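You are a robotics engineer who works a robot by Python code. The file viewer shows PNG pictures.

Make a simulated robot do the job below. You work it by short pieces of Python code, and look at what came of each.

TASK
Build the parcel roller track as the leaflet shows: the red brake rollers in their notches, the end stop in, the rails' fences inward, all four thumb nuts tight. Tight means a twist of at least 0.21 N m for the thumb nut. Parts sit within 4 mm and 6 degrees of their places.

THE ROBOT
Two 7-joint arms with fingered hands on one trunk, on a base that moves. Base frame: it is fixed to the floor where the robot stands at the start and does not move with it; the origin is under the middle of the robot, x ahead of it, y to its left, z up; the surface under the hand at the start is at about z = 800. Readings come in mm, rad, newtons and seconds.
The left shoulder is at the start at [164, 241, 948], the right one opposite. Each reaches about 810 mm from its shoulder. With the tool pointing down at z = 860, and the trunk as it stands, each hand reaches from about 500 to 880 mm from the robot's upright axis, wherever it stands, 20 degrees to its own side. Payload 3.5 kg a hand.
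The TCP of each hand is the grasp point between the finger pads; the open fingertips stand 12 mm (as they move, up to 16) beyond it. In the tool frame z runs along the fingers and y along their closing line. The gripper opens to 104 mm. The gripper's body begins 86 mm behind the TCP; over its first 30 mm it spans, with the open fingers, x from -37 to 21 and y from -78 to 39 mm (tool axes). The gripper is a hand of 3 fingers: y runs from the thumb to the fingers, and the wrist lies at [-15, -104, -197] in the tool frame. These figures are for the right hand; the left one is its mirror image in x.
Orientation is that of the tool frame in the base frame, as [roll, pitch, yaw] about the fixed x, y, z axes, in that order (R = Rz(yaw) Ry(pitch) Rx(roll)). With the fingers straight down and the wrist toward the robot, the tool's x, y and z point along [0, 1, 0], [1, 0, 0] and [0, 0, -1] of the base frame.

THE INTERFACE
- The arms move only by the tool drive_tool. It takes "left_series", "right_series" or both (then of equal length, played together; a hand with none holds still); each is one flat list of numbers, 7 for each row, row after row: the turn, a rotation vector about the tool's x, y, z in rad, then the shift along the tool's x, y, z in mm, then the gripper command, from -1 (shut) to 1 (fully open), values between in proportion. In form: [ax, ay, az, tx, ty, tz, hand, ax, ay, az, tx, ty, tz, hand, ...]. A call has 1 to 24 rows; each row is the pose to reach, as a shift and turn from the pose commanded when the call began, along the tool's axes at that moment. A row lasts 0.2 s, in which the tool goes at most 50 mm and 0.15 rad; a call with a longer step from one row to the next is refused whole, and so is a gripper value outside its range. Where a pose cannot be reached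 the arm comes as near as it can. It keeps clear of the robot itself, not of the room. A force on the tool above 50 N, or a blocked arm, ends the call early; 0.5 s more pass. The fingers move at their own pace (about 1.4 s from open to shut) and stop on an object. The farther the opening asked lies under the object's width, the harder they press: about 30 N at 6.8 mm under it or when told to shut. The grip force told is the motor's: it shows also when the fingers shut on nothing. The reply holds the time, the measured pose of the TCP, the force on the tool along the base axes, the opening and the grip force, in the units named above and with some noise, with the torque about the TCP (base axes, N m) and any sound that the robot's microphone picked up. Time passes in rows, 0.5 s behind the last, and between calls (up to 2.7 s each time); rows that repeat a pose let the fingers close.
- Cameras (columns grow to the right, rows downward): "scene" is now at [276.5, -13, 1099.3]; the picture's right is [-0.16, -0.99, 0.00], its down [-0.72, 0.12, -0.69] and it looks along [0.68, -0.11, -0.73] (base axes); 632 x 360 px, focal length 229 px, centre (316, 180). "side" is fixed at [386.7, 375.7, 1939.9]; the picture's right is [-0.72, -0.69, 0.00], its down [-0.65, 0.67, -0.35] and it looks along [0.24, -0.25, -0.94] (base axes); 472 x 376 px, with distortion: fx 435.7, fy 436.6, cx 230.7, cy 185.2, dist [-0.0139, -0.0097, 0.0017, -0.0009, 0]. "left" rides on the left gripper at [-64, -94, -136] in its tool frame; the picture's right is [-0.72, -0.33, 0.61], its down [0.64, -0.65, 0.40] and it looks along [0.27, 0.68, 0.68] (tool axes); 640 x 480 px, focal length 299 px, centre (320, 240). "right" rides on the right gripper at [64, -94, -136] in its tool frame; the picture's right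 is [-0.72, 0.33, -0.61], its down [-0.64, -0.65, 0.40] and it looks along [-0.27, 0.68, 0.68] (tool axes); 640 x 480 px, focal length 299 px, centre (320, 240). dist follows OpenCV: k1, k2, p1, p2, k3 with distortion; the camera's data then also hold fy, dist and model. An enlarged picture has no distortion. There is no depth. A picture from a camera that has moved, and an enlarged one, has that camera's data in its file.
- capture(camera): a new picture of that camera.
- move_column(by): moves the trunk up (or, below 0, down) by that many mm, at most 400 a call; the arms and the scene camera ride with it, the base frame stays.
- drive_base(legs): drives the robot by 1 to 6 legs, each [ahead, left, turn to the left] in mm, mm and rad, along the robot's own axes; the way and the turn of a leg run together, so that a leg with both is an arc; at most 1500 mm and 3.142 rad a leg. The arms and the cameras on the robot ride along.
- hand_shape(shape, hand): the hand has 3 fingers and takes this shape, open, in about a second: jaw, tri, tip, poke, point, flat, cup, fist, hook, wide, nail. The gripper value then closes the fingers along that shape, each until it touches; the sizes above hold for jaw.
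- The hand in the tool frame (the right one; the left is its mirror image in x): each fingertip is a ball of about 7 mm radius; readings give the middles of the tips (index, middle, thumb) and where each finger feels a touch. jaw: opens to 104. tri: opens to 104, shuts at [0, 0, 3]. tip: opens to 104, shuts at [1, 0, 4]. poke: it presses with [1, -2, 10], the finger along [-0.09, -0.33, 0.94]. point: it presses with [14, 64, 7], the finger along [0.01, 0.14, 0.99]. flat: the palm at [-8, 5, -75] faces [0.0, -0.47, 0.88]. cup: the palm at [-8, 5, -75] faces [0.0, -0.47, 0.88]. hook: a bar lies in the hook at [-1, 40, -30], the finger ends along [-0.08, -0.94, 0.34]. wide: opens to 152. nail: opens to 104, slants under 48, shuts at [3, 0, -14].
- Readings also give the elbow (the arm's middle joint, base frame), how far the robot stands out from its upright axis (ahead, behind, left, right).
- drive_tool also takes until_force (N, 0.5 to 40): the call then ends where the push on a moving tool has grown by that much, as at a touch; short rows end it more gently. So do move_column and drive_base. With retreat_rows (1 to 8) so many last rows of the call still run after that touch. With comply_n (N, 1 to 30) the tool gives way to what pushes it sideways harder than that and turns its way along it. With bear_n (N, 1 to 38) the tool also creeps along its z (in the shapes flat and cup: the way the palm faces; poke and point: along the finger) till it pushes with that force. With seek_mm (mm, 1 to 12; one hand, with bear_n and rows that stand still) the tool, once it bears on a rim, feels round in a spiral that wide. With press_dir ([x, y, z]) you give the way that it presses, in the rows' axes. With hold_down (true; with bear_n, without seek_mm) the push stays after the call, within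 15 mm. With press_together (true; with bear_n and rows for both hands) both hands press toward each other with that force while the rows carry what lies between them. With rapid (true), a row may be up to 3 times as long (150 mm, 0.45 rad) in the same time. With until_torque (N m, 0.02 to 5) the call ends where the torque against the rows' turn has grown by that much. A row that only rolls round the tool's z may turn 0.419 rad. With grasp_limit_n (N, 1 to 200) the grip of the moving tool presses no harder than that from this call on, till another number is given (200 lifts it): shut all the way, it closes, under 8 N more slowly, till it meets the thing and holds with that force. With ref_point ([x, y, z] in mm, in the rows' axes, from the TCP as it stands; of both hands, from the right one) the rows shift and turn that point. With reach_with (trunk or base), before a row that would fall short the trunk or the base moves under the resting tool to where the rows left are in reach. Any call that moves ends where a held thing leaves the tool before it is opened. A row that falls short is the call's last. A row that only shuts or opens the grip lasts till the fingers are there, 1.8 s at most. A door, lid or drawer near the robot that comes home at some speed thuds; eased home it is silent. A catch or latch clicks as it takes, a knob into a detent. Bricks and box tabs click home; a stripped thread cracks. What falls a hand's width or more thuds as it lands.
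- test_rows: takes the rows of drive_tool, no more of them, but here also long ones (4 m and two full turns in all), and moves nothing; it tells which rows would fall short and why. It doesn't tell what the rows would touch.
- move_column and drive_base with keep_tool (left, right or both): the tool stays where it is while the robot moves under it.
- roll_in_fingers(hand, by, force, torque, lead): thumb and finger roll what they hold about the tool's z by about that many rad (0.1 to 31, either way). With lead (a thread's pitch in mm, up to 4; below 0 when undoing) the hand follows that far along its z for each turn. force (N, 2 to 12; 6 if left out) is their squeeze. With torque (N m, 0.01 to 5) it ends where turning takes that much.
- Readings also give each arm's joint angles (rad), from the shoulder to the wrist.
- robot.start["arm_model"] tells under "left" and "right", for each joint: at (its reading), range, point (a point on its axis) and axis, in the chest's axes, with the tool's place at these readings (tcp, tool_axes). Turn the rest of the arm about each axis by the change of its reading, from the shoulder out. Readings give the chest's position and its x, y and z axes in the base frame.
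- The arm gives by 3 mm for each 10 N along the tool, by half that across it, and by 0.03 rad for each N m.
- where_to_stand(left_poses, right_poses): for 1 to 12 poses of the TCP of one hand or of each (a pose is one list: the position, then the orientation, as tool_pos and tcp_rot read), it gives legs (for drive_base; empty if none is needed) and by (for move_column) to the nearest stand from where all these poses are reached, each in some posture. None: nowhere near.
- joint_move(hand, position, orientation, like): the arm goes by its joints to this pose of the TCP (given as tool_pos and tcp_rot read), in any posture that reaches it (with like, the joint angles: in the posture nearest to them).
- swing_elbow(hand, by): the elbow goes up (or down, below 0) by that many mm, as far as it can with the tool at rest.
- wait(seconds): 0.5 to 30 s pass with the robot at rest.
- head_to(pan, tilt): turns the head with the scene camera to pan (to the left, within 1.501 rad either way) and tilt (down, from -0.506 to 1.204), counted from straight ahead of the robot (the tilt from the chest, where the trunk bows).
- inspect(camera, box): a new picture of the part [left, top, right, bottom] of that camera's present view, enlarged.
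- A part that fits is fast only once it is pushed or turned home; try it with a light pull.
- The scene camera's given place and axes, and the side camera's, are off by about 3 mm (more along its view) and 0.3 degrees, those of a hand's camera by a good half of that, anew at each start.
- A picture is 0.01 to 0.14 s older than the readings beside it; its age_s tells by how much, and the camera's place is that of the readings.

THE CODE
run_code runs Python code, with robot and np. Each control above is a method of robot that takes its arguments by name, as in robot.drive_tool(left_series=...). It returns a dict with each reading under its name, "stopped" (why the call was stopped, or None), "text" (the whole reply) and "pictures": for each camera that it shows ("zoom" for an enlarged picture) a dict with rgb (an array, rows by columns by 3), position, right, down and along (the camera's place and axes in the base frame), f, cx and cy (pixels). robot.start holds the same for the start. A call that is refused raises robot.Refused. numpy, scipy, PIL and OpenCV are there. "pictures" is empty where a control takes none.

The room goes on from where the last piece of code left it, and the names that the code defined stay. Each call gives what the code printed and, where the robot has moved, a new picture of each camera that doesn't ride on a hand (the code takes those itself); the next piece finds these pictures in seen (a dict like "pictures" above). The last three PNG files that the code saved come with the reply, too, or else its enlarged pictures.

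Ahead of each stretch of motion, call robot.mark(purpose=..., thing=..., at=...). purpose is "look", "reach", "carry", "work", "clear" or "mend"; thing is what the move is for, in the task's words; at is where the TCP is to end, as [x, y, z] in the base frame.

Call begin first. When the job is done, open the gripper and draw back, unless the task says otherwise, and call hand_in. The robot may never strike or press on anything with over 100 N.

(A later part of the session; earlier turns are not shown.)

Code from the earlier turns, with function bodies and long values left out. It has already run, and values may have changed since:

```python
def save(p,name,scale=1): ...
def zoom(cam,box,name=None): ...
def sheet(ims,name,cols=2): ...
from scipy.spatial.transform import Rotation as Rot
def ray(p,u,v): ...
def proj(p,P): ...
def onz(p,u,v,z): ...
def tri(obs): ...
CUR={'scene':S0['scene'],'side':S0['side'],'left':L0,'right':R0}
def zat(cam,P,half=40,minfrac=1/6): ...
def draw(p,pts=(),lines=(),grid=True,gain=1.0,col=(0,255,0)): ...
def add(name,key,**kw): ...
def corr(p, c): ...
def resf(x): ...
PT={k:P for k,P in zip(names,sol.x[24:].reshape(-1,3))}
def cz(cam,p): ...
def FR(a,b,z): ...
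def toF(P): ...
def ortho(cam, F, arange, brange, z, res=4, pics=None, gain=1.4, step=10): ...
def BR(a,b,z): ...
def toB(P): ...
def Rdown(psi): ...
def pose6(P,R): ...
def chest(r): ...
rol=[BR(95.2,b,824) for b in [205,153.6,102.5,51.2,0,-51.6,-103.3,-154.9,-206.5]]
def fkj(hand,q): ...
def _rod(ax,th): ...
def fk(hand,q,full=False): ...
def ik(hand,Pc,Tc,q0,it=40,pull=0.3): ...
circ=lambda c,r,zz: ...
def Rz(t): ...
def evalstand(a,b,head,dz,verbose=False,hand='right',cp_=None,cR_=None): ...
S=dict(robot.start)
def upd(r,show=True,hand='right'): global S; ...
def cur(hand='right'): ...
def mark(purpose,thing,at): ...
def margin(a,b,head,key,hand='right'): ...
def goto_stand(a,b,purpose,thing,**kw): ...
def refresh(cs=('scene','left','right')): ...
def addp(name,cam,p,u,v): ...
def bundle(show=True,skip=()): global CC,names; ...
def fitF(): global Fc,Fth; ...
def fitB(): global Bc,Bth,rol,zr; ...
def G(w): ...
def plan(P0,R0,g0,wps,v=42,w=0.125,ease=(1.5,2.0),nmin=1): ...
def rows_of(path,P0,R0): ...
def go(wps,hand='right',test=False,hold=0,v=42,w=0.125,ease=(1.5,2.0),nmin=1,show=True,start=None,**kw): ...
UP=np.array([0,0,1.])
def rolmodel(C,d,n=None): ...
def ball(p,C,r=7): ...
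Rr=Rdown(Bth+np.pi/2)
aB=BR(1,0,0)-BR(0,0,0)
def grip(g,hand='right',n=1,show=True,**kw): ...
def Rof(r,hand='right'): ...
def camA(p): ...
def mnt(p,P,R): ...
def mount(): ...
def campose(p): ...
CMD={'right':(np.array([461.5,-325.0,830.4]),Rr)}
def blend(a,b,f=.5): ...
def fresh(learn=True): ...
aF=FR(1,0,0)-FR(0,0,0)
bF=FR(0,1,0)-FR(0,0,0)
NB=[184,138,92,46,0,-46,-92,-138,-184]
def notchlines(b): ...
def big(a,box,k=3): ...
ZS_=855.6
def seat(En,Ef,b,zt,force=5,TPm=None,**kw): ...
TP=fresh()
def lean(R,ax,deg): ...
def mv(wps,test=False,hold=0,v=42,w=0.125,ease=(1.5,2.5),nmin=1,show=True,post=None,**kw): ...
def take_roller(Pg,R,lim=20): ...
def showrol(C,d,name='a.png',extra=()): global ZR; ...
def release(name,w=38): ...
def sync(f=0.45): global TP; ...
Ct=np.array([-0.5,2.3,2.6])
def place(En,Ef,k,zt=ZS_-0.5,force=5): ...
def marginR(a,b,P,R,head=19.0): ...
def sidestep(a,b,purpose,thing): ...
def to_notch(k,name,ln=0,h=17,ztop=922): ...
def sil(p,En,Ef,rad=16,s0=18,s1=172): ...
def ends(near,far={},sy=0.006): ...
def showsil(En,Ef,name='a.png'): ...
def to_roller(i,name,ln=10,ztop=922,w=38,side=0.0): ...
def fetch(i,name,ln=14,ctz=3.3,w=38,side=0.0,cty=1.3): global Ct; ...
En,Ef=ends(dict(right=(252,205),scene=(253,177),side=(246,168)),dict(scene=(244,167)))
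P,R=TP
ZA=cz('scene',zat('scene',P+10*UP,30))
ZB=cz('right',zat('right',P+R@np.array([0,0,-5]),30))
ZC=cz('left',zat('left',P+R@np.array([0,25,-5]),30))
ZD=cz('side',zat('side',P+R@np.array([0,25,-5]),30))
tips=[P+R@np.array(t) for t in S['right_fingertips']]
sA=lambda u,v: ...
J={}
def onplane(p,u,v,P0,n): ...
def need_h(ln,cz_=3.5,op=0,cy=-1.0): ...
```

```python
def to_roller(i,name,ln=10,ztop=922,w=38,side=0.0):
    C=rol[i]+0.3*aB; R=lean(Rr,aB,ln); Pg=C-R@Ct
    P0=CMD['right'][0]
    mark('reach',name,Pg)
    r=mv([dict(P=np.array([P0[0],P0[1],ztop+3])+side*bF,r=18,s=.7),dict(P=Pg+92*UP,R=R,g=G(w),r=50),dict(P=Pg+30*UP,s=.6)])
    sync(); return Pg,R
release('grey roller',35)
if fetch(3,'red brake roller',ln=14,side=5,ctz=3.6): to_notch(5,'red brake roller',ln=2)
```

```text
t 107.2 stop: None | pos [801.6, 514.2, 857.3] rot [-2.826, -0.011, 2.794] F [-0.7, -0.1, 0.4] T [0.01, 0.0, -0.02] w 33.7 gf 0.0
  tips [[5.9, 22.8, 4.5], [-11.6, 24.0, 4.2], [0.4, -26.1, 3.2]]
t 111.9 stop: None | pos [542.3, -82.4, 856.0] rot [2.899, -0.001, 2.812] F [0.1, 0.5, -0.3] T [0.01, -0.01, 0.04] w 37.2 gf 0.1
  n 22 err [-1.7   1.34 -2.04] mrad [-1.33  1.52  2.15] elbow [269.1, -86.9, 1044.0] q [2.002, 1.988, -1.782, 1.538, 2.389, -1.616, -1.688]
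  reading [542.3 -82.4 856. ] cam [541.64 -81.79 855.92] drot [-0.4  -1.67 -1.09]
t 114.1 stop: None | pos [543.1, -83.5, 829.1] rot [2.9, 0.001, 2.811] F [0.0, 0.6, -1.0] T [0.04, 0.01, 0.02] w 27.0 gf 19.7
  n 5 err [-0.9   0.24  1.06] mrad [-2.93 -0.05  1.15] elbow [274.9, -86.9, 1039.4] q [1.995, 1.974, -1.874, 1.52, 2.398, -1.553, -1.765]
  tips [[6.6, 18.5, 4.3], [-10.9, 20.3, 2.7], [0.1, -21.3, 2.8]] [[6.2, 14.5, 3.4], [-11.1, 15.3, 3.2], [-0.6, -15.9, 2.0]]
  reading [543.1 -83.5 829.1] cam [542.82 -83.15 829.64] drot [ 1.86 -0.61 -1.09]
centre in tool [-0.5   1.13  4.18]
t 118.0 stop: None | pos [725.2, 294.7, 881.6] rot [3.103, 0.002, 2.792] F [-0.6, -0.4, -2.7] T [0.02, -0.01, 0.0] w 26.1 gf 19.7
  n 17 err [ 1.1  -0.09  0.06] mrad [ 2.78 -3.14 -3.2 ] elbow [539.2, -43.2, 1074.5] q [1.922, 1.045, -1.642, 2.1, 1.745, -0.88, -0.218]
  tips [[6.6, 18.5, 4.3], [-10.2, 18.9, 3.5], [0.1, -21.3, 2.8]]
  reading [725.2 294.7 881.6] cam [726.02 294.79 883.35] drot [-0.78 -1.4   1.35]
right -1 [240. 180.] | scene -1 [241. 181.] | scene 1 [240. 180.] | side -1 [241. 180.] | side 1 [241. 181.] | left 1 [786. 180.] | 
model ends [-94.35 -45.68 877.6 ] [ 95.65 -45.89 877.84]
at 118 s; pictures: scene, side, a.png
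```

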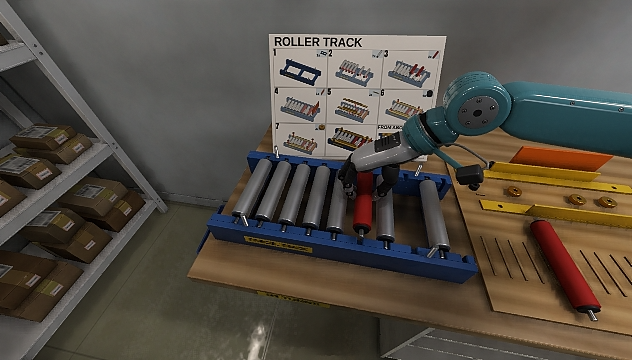

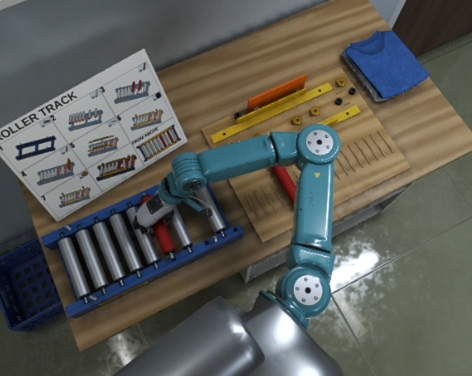

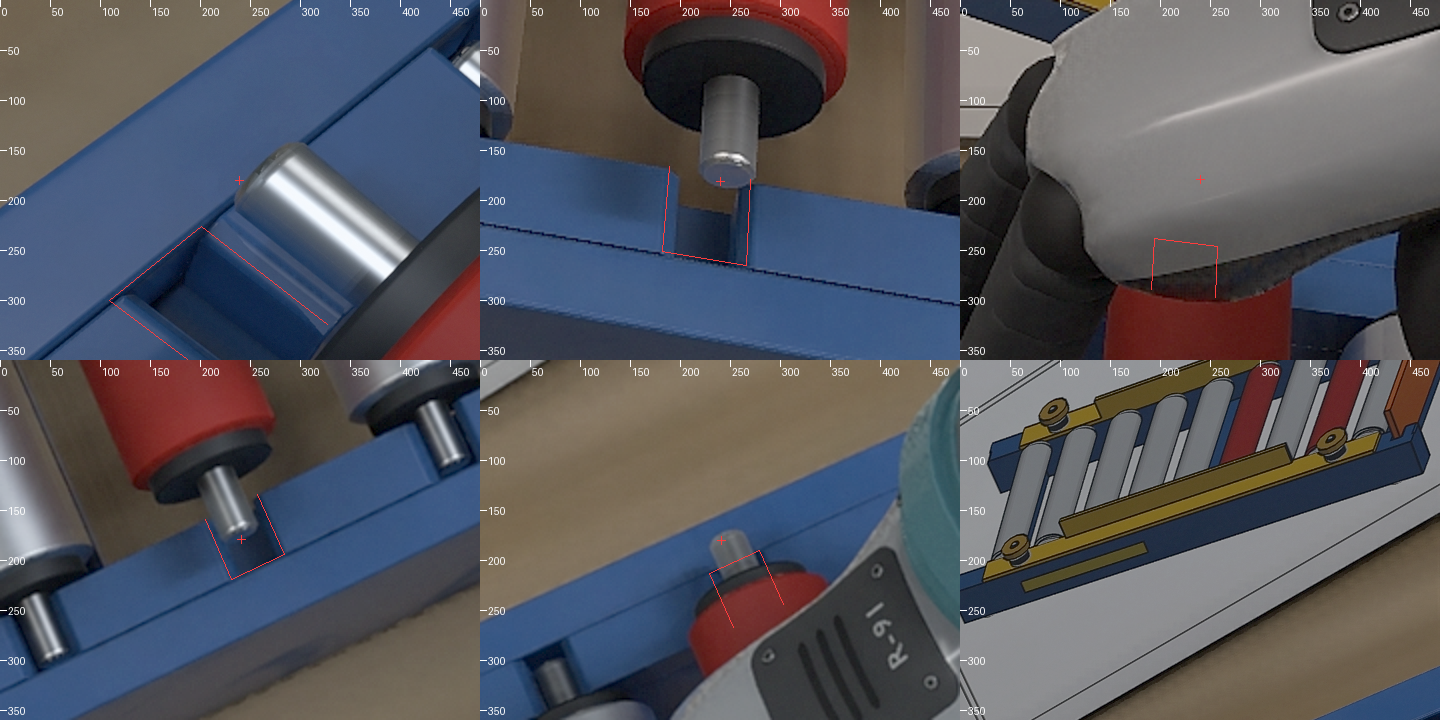

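```python
En,Ef=ends(dict(right=(249,186),scene=(247,171),side=(242,175)),dict(side=(247,177)))
r=place(En,Ef,5,zt=ZS_+1.0,force=4)
z=cz('scene',zat('scene',TP[0]+5*UP,40)); save(draw(z,gain=1.8),'b.png',1.5)
```

```text
ends [-93.49 -46.29 878.57] [ 96.   -47.26 878.38] res mm [-0.19 -0.07 -0.1   0.35 -0.06 -0.2  -0.25 -0.28] in tool [-1.51 -2.91  3.39]
corr [ -0.92   1.16 -11.17] 0.005129442674191133 -0.000999453545564709
t 119.8 stop: stopped in row 6 (right hand): the force on the tool changed by as much as was asked; the commanded pose now lies on the row's line, as far along as the tool got | pos [724.7, 295.8, 865.8] rot [3.101, 0.004, 2.792] F [-0.2, -0.7, -0.7] T [0.06, -0.02, -0.02] w 25.8 gf 19.9
  n 6 err [ 0.85 -0.12  5.71] mrad [ 3.25 -3.02 -7.18] elbow [538.7, -45.3, 1071.9] q [1.887, 1.045, -1.653, 2.105, 1.707, -0.85, -0.216]
  >> stopped in row 6 (right hand): the force on the tool changed by as much as was asked; the commanded pose now lies on the row's line, as far along as the tool got
  reading [724.7 295.8 865.8] cam [723.47 294.67 866.34] drot [-1.17  1.36  0.09]
right -1 [240. 180.] | scene -1 [241. 181.] | scene 1 [241. 181.] | side -1 [240. 181.] | side 1 [240. 181.] | left 1 [765. 180.] | 
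model ends [-95.  -46.  855.6] [ 95.  -46.  855.6]
at 120 s; pictures: scene, side, a.png, b.png
```

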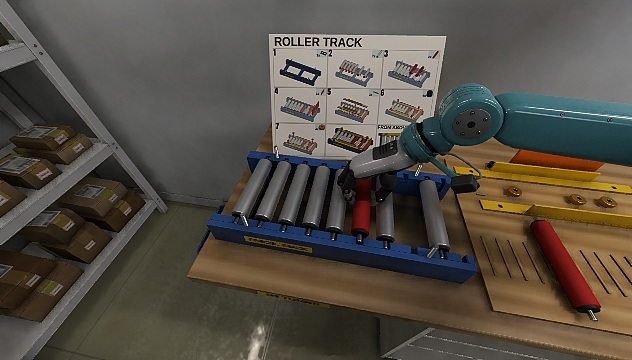

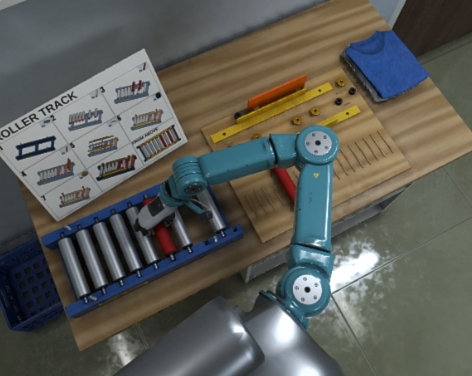

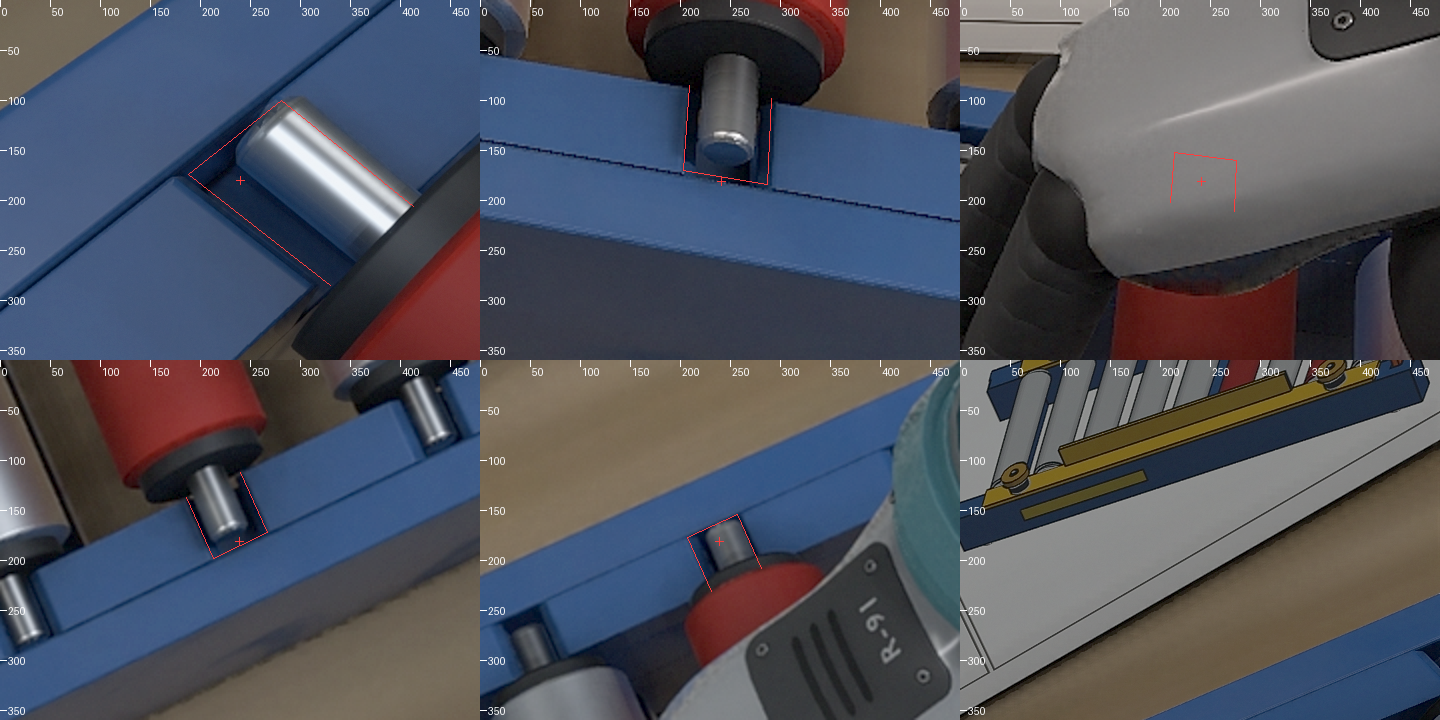

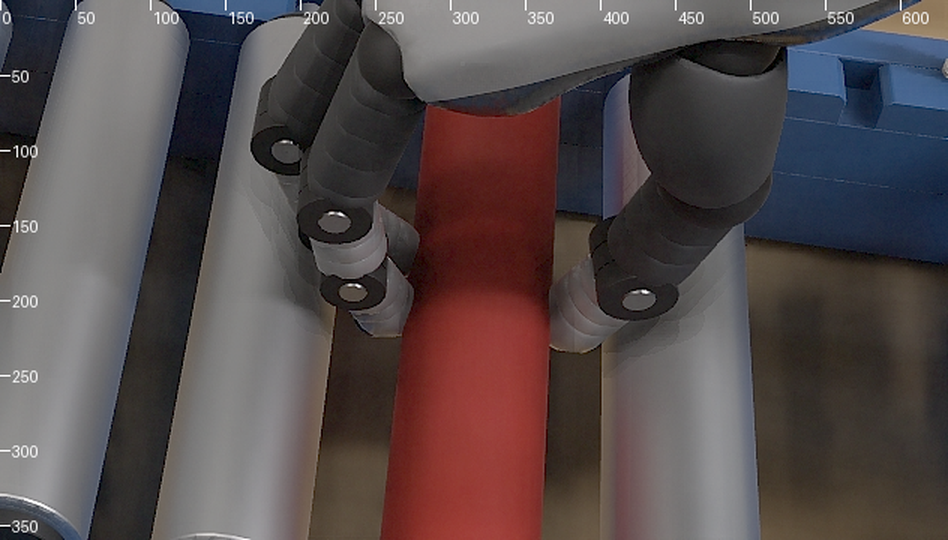

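```python
En,Ef=ends(dict(right=(278,127),scene=(245,150),side=(233,172)),dict(side=(247,168)))
if abs((En[0]+Ef[0])/2)<1.8 and max(abs(En[1]+46),abs(Ef[1]+46))<2.3 and max(En[2],Ef[2])<863.5:
    r=release('red brake roller',34); print([l for l in r['text'].split('\n') if 'sound' in l.lower()])
    sync(); showrol(FR(0,NB[5],ZS_),aF,extra=notchlines(NB[5]))
```

```text
ends [-94.81 -45.64 863.93] [ 94.67 -48.29 863.48] res mm [-0.37  0.2   0.31  0.23 -0.09  0.33 -0.82 -0.41] in tool [-0.79 -3.67  2.07]
at 120 s; pictures: none, as the robot has not moved
```

```python
P0,R0=CMD['right']; C=FR(*((En+Ef)/2))
dR=Rz(0.011)@Rot.from_rotvec(aF*np.radians(4)).as_matrix()
C1=C+0.8*bF
r=mv([dict(P=C1+dR@(P0-C)-1*UP,R=dR@R0,r=1),dict(P=C1+dR@(P0-C)-5*UP)],v=3,w=0.04,ease=(.3,.6),until_force=5)
sync(); showrol(FR(0,NB[5],ZS_),aF,extra=notchlines(NB[5]))
```

```text
t 121.3 stop: stopped in row 4 (right hand): the force on the tool changed by as much as was asked; the commanded pose now lies on the row's line, as far along as the tool got | pos [725.2, 295.3, 863.9] rot [3.029, 0.003, 2.805] F [-1.1, -0.6, -1.5] T [-0.01, 0.0, -0.08] w 25.0 gf 19.6
  n 4 err [ 0.6  -0.85  2.73] mrad [ 2.58 -0.3   2.24] elbow [527.8, -52.5, 1062.8] q [1.838, 1.089, -1.634, 2.11, 1.745, -0.78, -0.304]
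  >> stopped in row 4 (right hand): the force on the tool changed by as much as was asked; the commanded pose now lies on the row's line, as far along as the tool got
  reading [725.2 295.3 863.9] cam [723.47 294.44 863.18] drot [-0.53  0.74  2.14]
right -1 [240. 180.] | scene -1 [240. 180.] | scene 1 [240. 180.] | side -1 [240. 181.] | side 1 [240. 181.] | left 1 [765. 180.] | 
model ends [-95.  -46.  855.6] [ 95.  -46.  855.6]
at 121 s; pictures: scene, side, a.png
```

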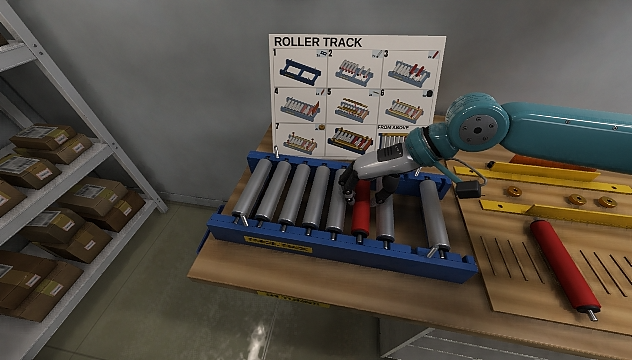

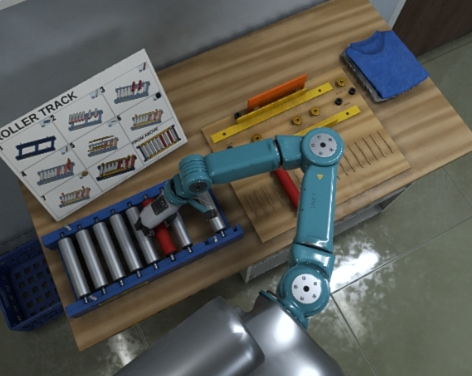

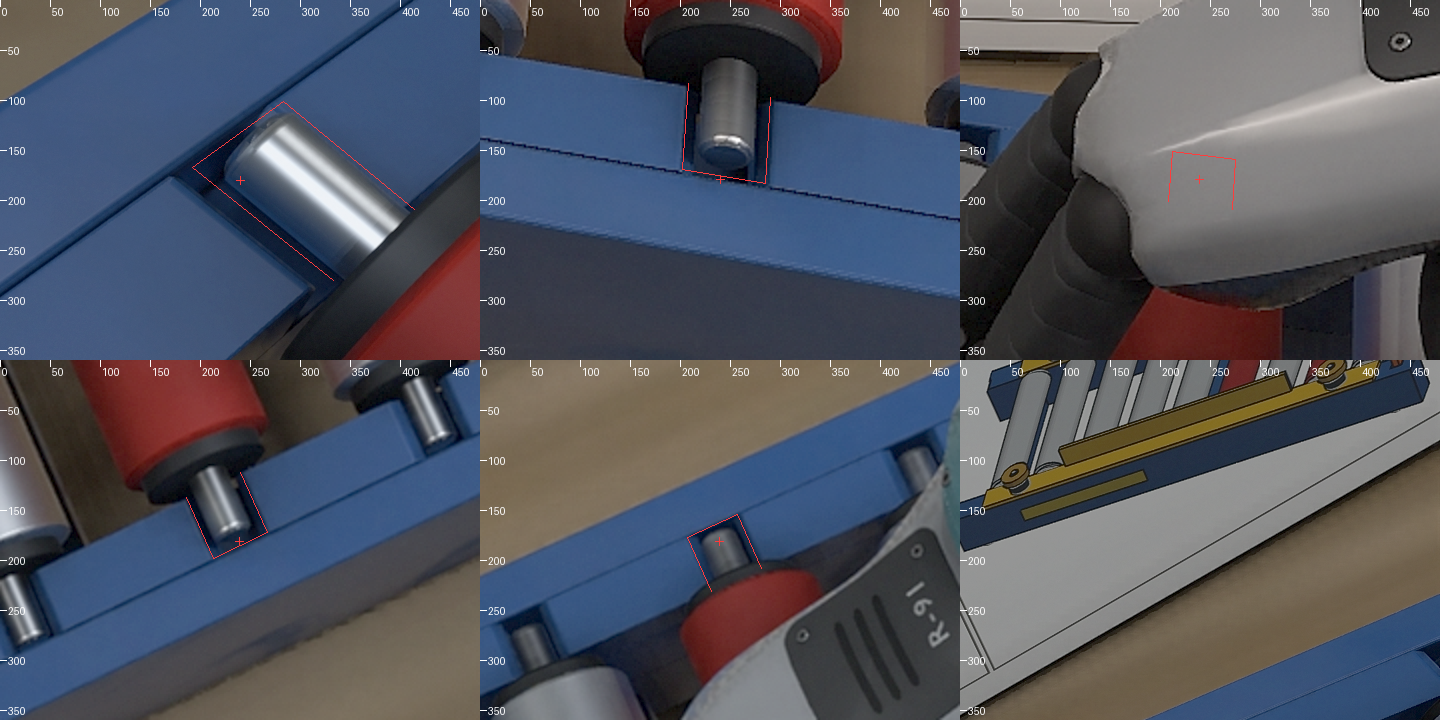

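```python
r=release('red brake roller',34); print([l for l in r['text'].split('\n') if not l.startswith(('left_','right_','chest','trunk','robot','stands','head'))])
sync(); showrol(FR(0,NB[5],ZS_),aF,extra=notchlines(NB[5]))
```

```text
t 122.6 stop: None | pos [723.8, 295.8, 865.6] rot [3.029, 0.004, 2.806] F [-0.2, -1.9, 3.6] T [0.05, -0.03, -0.06] w 35.9 gf 0.0
  tips [[7.7, 23.7, 3.6], [-12.2, 23.1, 2.9], [0.2, -24.9, 2.2]]
['time: 122.6', "right joints allow a turn about the tool's z of: [2.618, -3.142]"]
  reading [723.8 295.8 865.6] cam [724.78 295.43 864.92] drot [ 0.63 -1.03  0.71]
right -1 [240. 180.] | scene -1 [241. 180.] | scene 1 [240. 181.] | side -1 [240. 181.] | side 1 [240. 181.] | left 1 [763. 180.] | 
model ends [-95.  -46.  855.6] [ 95.  -46.  855.6]
at 123 s; pictures: scene, side, a.png
```

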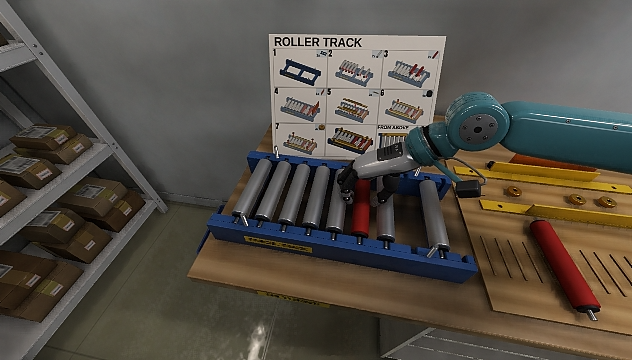

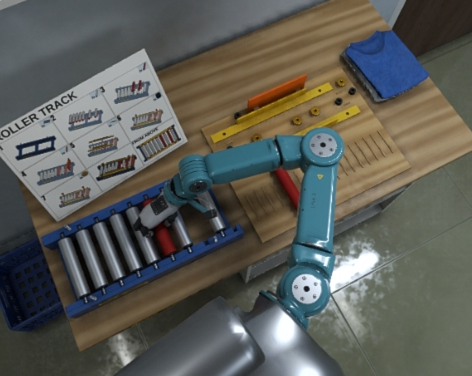

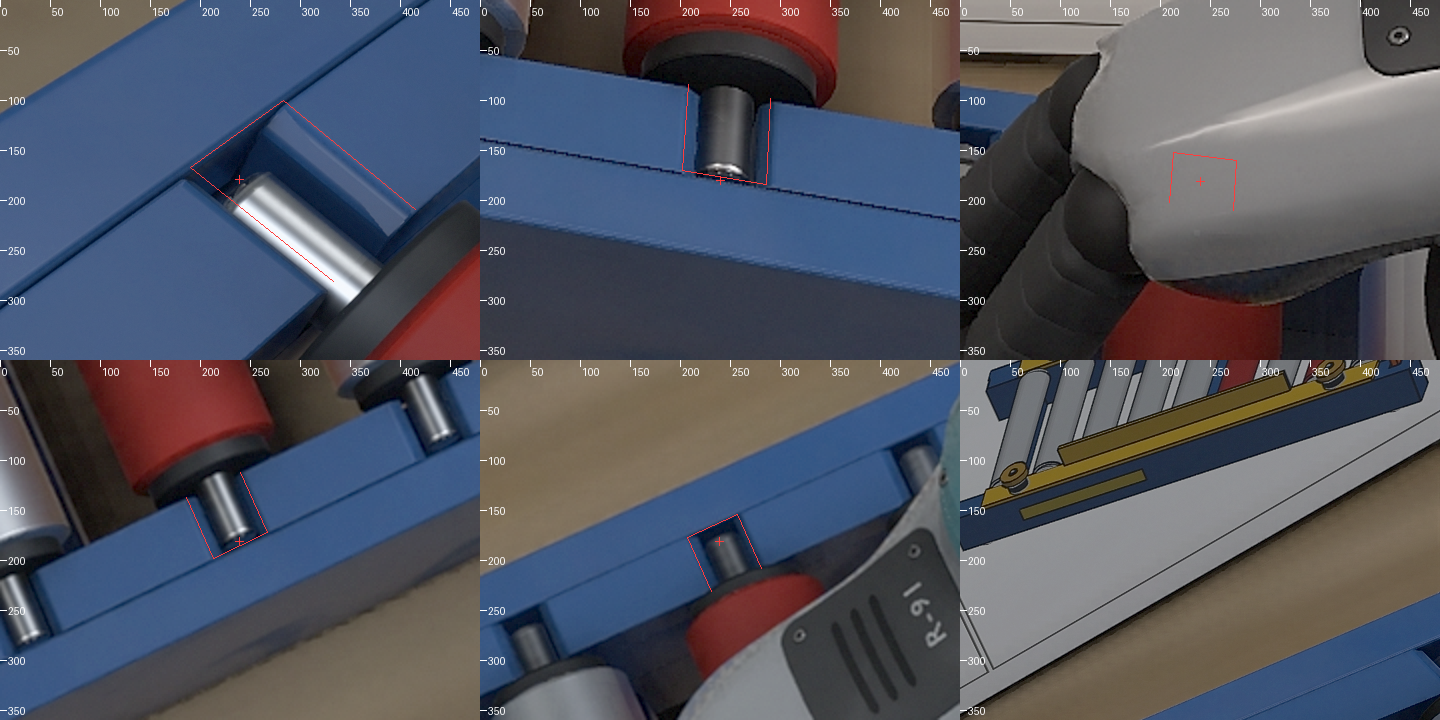

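```python
if fetch(2,'red brake roller',ln=6,side=0,ctz=3.8,cty=0.0,w=40): to_notch(7,'red brake roller',ln=6)
```

```text
t 126.5 stop: None | pos [560.2, -33.5, 861.9] rot [3.046, -0.001, 2.81] F [0.4, 0.5, -0.1] T [0.01, -0.01, 0.0] w 37.9 gf 0.1
  n 15 err [-0.91  0.58  3.26] mrad [-8.3   3.92  0.16] elbow [264.1, -82.3, 1055.4] q [1.937, 1.998, -1.693, 1.838, 2.258, -1.442, -1.45]
  reading [560.2 -33.5 861.9] cam [559.71 -33.84 861.72] drot [ 2.34 -0.93 -0.19]
t 128.9 stop: None | pos [561.5, -34.4, 828.8] rot [3.046, -0.001, 2.81] F [0.4, -1.0, 0.7] T [0.01, 0.01, -0.04] w 25.5 gf 20.0
  n 5 err [ 0.39 -0.32  0.16] mrad [-8.3   3.92  0.16] elbow [266.6, -85.6, 1053.0] q [1.916, 1.984, -1.785, 1.82, 2.253, -1.36, -1.524]
  tips [[5.9, 19.0, 3.8], [-10.7, 18.7, 3.9], [-0.1, -20.7, 3.1]] [[6.5, 14.4, 4.6], [-10.4, 15.5, 4.3], [-0.4, -16.8, 4.1]]
  reading [561.5 -34.4 828.8] cam [561.29 -34.24 829.43] drot [ 2.5   0.23 -1.57]
centre in tool [0.16 0.05 4.02]
t 131.8 stop: None | pos [694.7, 206.7, 881.5] rot [3.04, -0.004, 2.793] F [-0.2, 0.5, -1.5] T [0.03, -0.01, -0.02] w 24.6 gf 19.4
  n 13 err [ 1.32 -1.04 -0.  ] mrad [-1.58  4.83 -2.2 ] elbow [447.8, -86.5, 1065.1] q [1.789, 1.382, -1.524, 2.152, 1.953, -0.92, -0.583]
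  tips [[5.9, 17.8, 4.2], [-10.7, 18.7, 3.9], [0.2, -22.4, 3.8]]
  reading [694.7 206.7 881.5] cam [693.91 206.75 881.28] drot [ 1.5  -3.75  1.55]
right -1 [240. 180.] | scene -1 [241. 181.] | scene 1 [240. 181.] | side -1 [240. 180.] | side 1 [240. 181.] | left 1 [1473.  180.] | 
model ends [ -94.46 -138.23  877.36] [  95.54 -138.35  877.14]
at 132 s; pictures: scene, side, a.png
```

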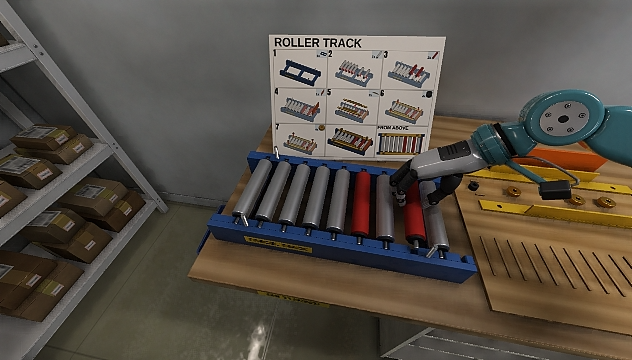

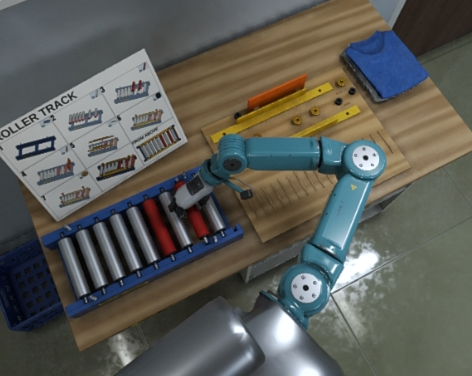

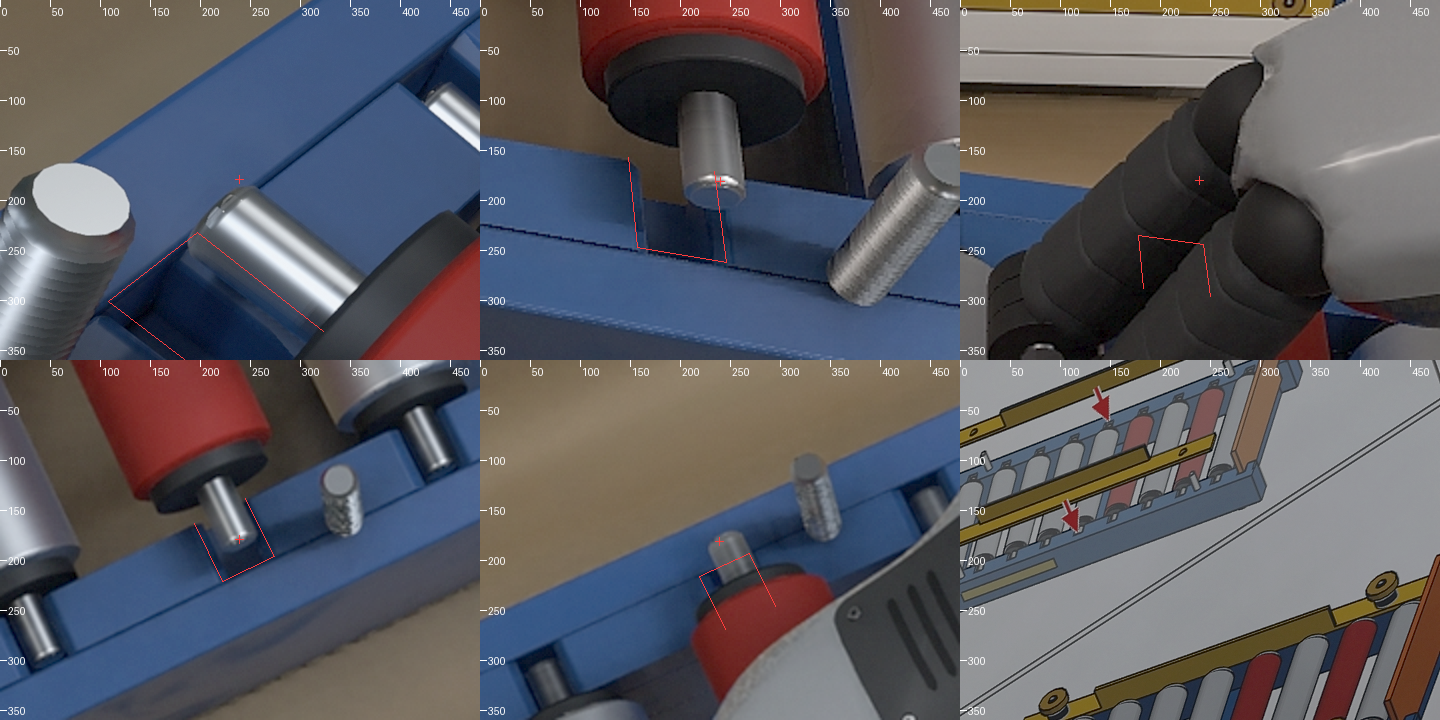

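```python
En,Ef=ends(dict(right=(229,202),scene=(231,192),side=(241,183)),dict(side=(245,178)))
r=place(En,Ef,7,zt=ZS_+1.5,force=5)
```

```text
ends [ -94.12 -138.25  874.35] [  95.38 -139.51  875.31] res mm [ 0.24  0.03  0.42 -0.4  -0.21 -0.35  0.22  1.1 ] in tool [-0.34 -2.76  6.37]
corr [-0.3   1.04 -7.53] 0.006638307138079082 0.005061846863848074
t 133.3 stop: None | pos [693.4, 208.2, 865.1] rot [3.037, 0.0, 2.802] F [-1.2, -0.9, -0.4] T [0.03, -0.03, 0.05] w 23.5 gf 19.9
  n 5 err [-0.12 -0.11  1.38] mrad [-1.42 -6.06  0.8 ] elbow [448.4, -88.5, 1060.4] q [1.749, 1.379, -1.541, 2.152, 1.93, -0.88, -0.607]
  reading [693.4 208.2 865.1] cam [692.66 208.8  865.25] drot [1.93 1.06 0.95]
right -1 [240. 180.] | scene -1 [241. 181.] | scene 1 [240. 181.] | side -1 [241. 181.] | side 1 [241. 180.] | left 1 [1417.  180.] | 
model ends [ -95.  -138.   855.6] [  95.  -138.   855.6]
at 133 s; pictures: scene, side, a.png
```

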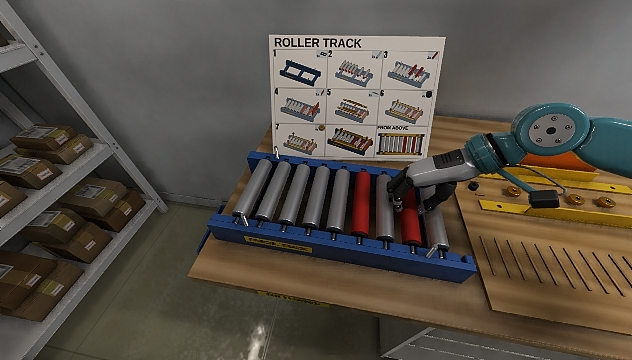

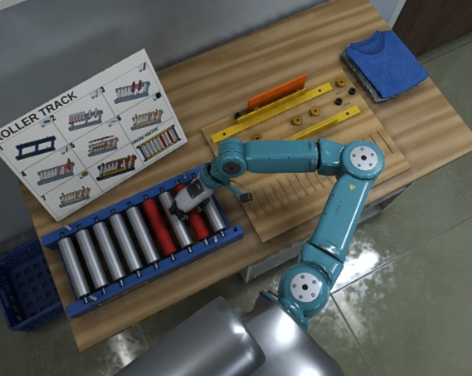

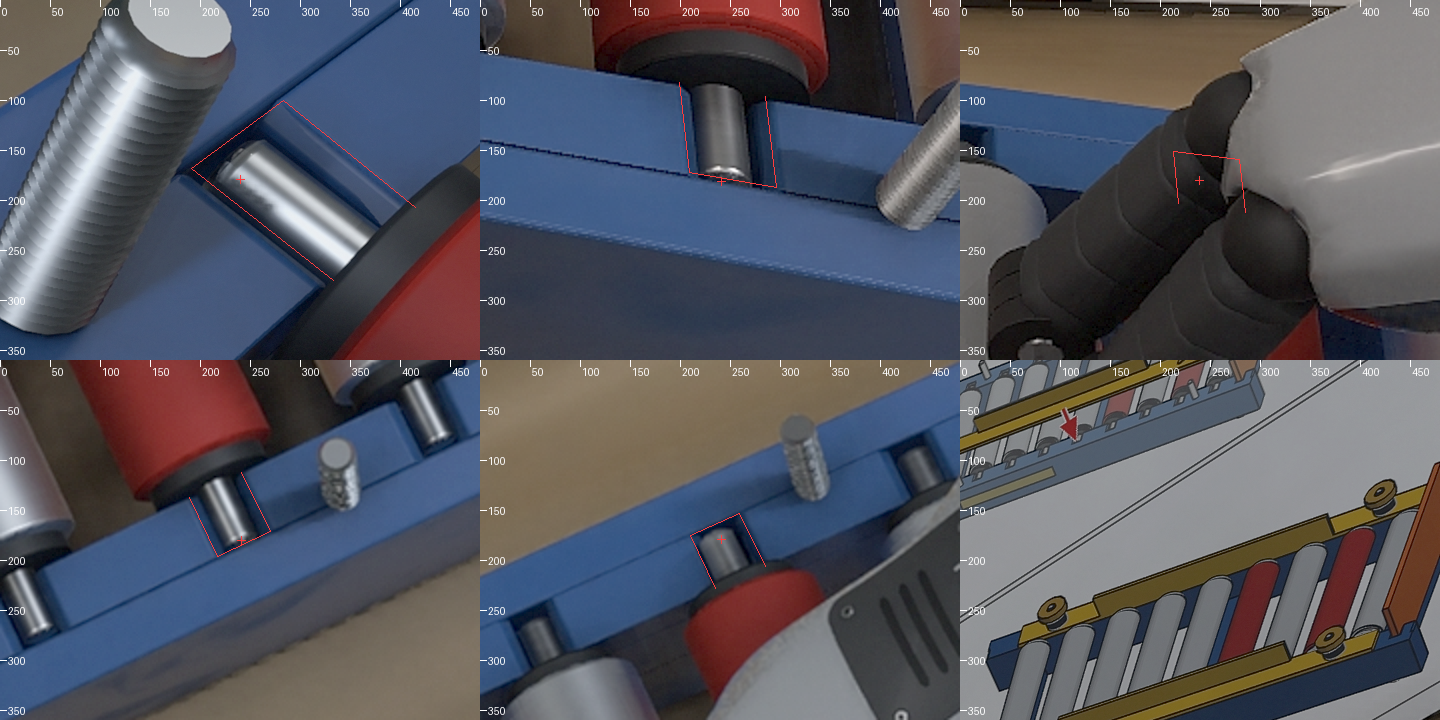

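```python
release('red brake roller',34)
ES=(PT['es_l']+PT['es_r'])/2; dES=PT['es_l']-PT['es_r']; thES=np.arctan2(-dES[0],dES[1]); print(toB(ES),np.degrees(thES),np.linalg.norm(dES))
Res=Rdown(thES)
P0=CMD['right'][0]
Pg=np.array([ES[0],ES[1],872.0])
mark('reach','end stop',Pg)
r=mv([dict(P=[P0[0],P0[1],935],r=25,s=.7),dict(P=Pg+75*UP,R=Res,g=G(30),r=30),dict(P=Pg+38*UP,s=.6)])
sync(); refresh(('scene',))
def plate(Ctop,d,up,L=190,H=75,T=5):
    n=np.cross(up,d); o=[]
    for s in (-1,1):
        c=Ctop+s*T/2*n; o.append(np.array([c+L/2*d,c-L/2*d,c-L/2*d-H*up,c+L/2*d-H*up,c+L/2*d]))
    return o
d=dES/np.linalg.norm(dES); d[2]=0
L=plate(ES,d,UP)
ZE={'l':zat('right',PT['es_l']-25*UP,45),'r':zat('right',PT['es_r']-25*UP,45),'s':zat('side',ES,100),'c':zat('scene',ES-30*UP,70)}
sheet([draw(cz('right',ZE['l']),lines=L,gain=1.4),draw(cz('right',ZE['r']),lines=L,gain=1.4),draw(cz('side',ZE['s']),lines=L,gain=1.4),draw(cz('scene',ZE['c']),lines=L,gain=1.4)],'a.png')
z=cz('scene',zat('scene',FR(0,-20,856),135)); save(draw(z,gain=1.5,grid=False),'b.png',2)
save(CUR['right'],'c.png')
```

```text
t 134.8 stop: None | pos [693.4, 209.5, 866.2] rot [3.035, -0.008, 2.801] F [0.0, -1.0, 4.0] T [0.04, -0.04, -0.07] w 36.6 gf 0.0
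  tips [[5.9, 24.1, 3.7], [-10.7, 22.8, 3.4], [0.4, -25.6, 1.8]]
[357.36  -2.19 884.04] -19.681839641117936 188.57905440941653
t 138.9 stop: None | pos [776.4, -218.3, 909.6] rot [-3.138, 0.0, 1.228] F [-0.1, -0.3, -0.2] T [-0.01, 0.0, -0.02] w 30.7 gf 0.0
  n 18 err [ 1.27 -0.91 -0.4 ] mrad [1.21 3.38 0.72] elbow [415.8, -95.0, 1068.1] q [1.689, 1.484, -1.272, 1.216, 1.454, -1.075, 0.082]
  reading [ 776.4 -218.3  909.6] cam [ 777.68 -217.11  908.54] drot [ 1.78  2.01 -2.27]
at 139 s; pictures: scene, side, a.png, b.png, c.png
```

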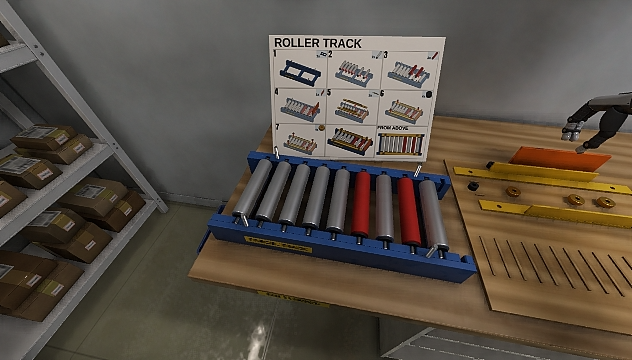

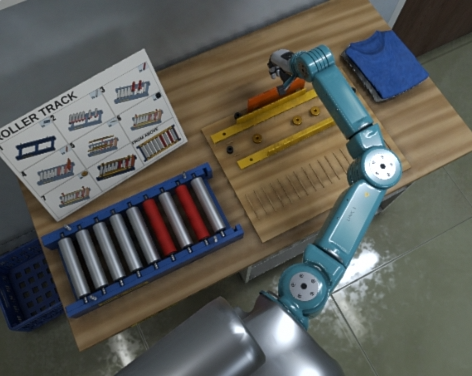

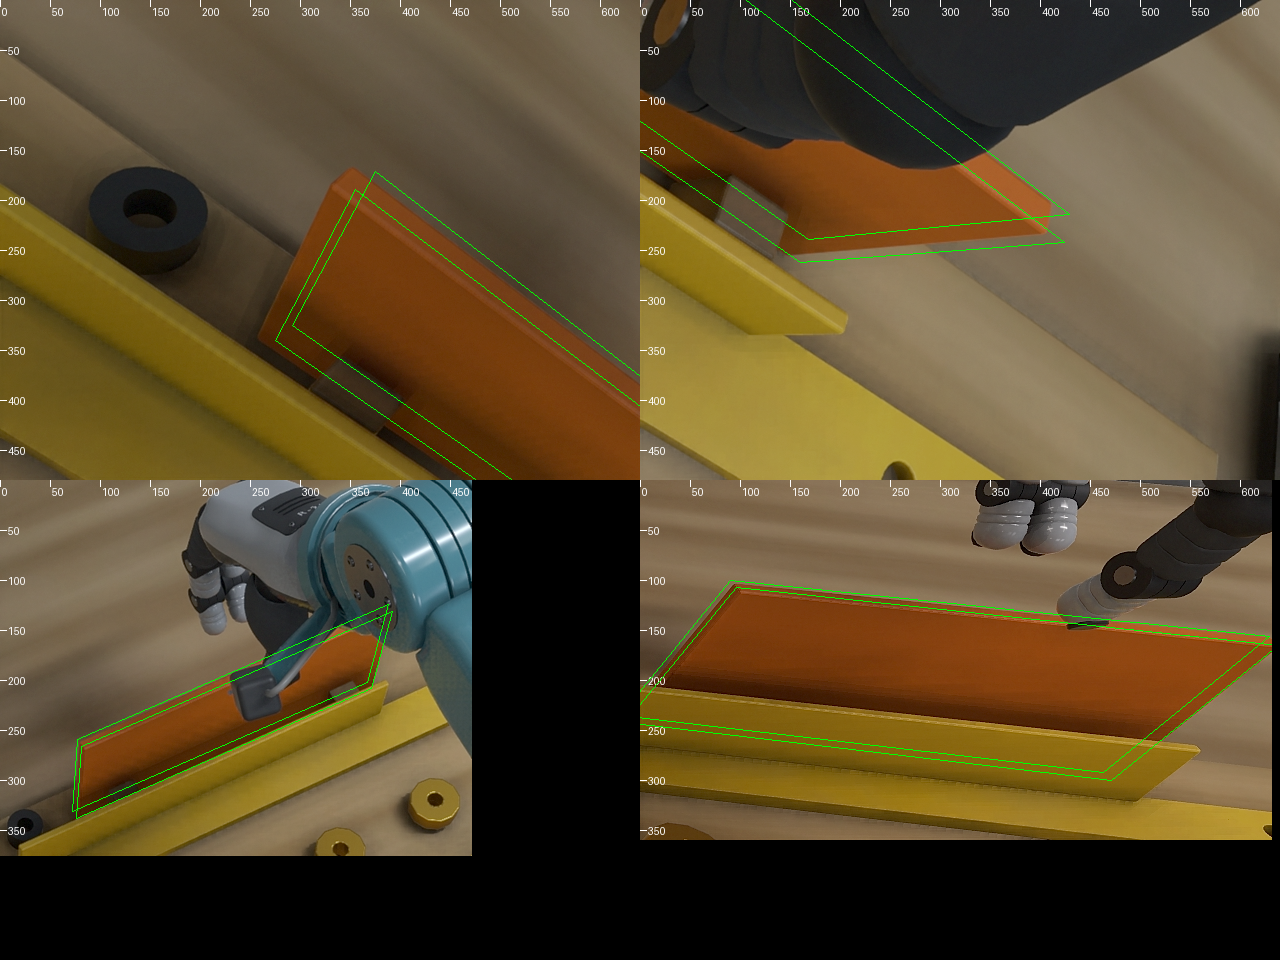

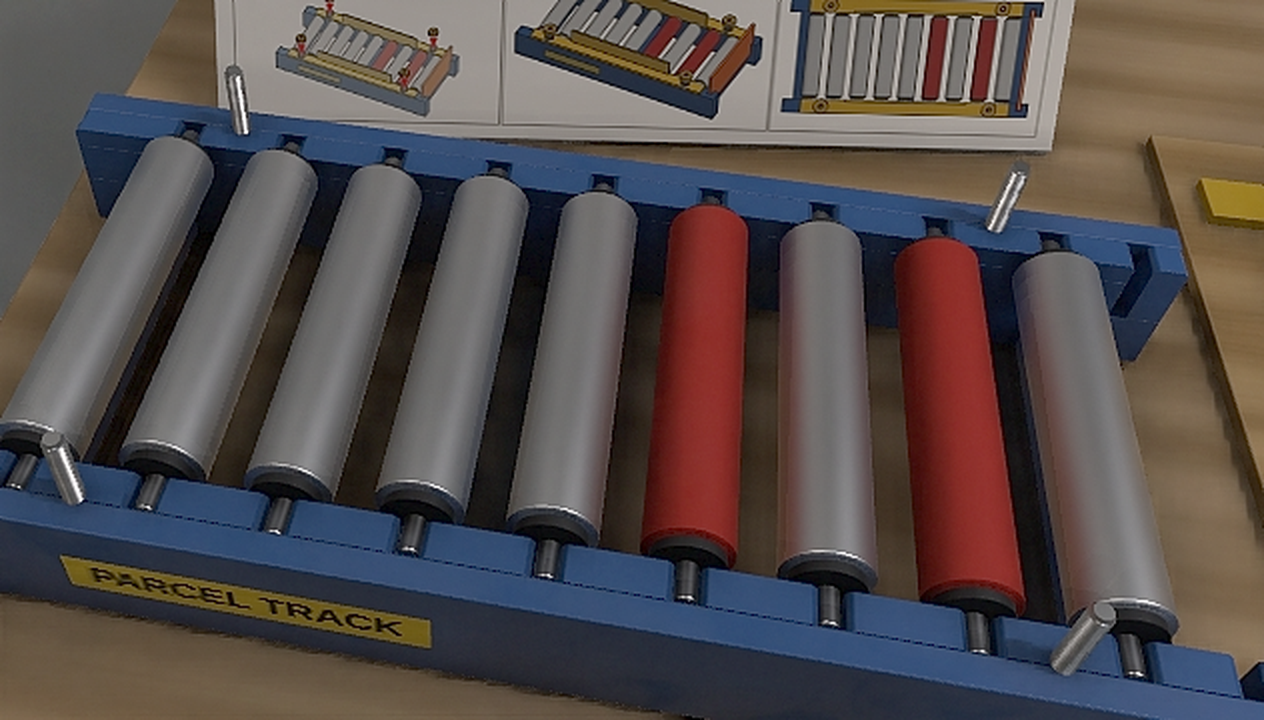

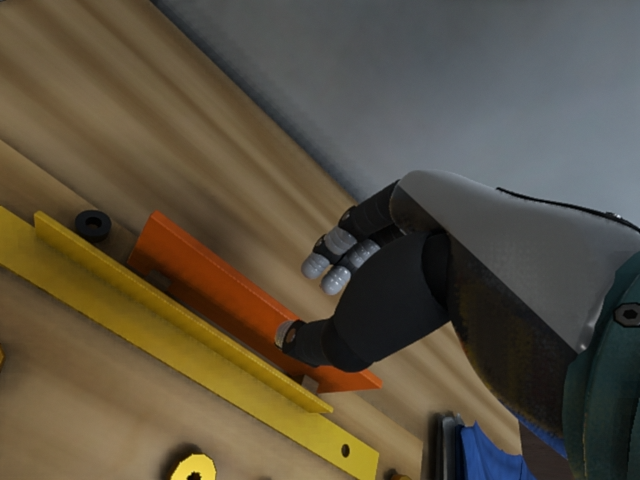

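```python
pr=cz('right',CUR['right'])
for k in ['sp4','hF_r','nut2','nut4','fF_l','fF_r','es_l','es_r']: print(k,proj(pr,PT[k]))
o=[];ZK={}
for k in ['sp4','hF_r','nut2','fF_l']:
    ZK[k]=zat('right',PT[k],20); o.append(draw(cz('right',ZK[k]),pts=[PT[k]],gain=1.4,col=(255,60,60)))
sheet(o,'a.png')
P,R=TP; tips=[P+R@np.array(t) for t in S['right_fingertips']]
q=cz('scene',zat('scene',P,30)); q2=cz('side',zat('side',P,30))
sheet([draw(q,lines=[ball(q,t) for t in tips],gain=1.5),draw(q2,lines=[ball(q2,t) for t in tips],gain=1.5)],'b.png')
```

```text
sp4 [100.74 223.46]
hF_r [349.48 451.86]
nut2 [199.95 483.76]
nut4 [410.21 496.24]
fF_l [ 46.56 216.44]
fF_r [337.26 412.09]
es_l [161.64 215.24]
es_r [386.31 386.81]
at 139 s; pictures: a.png, b.png
```

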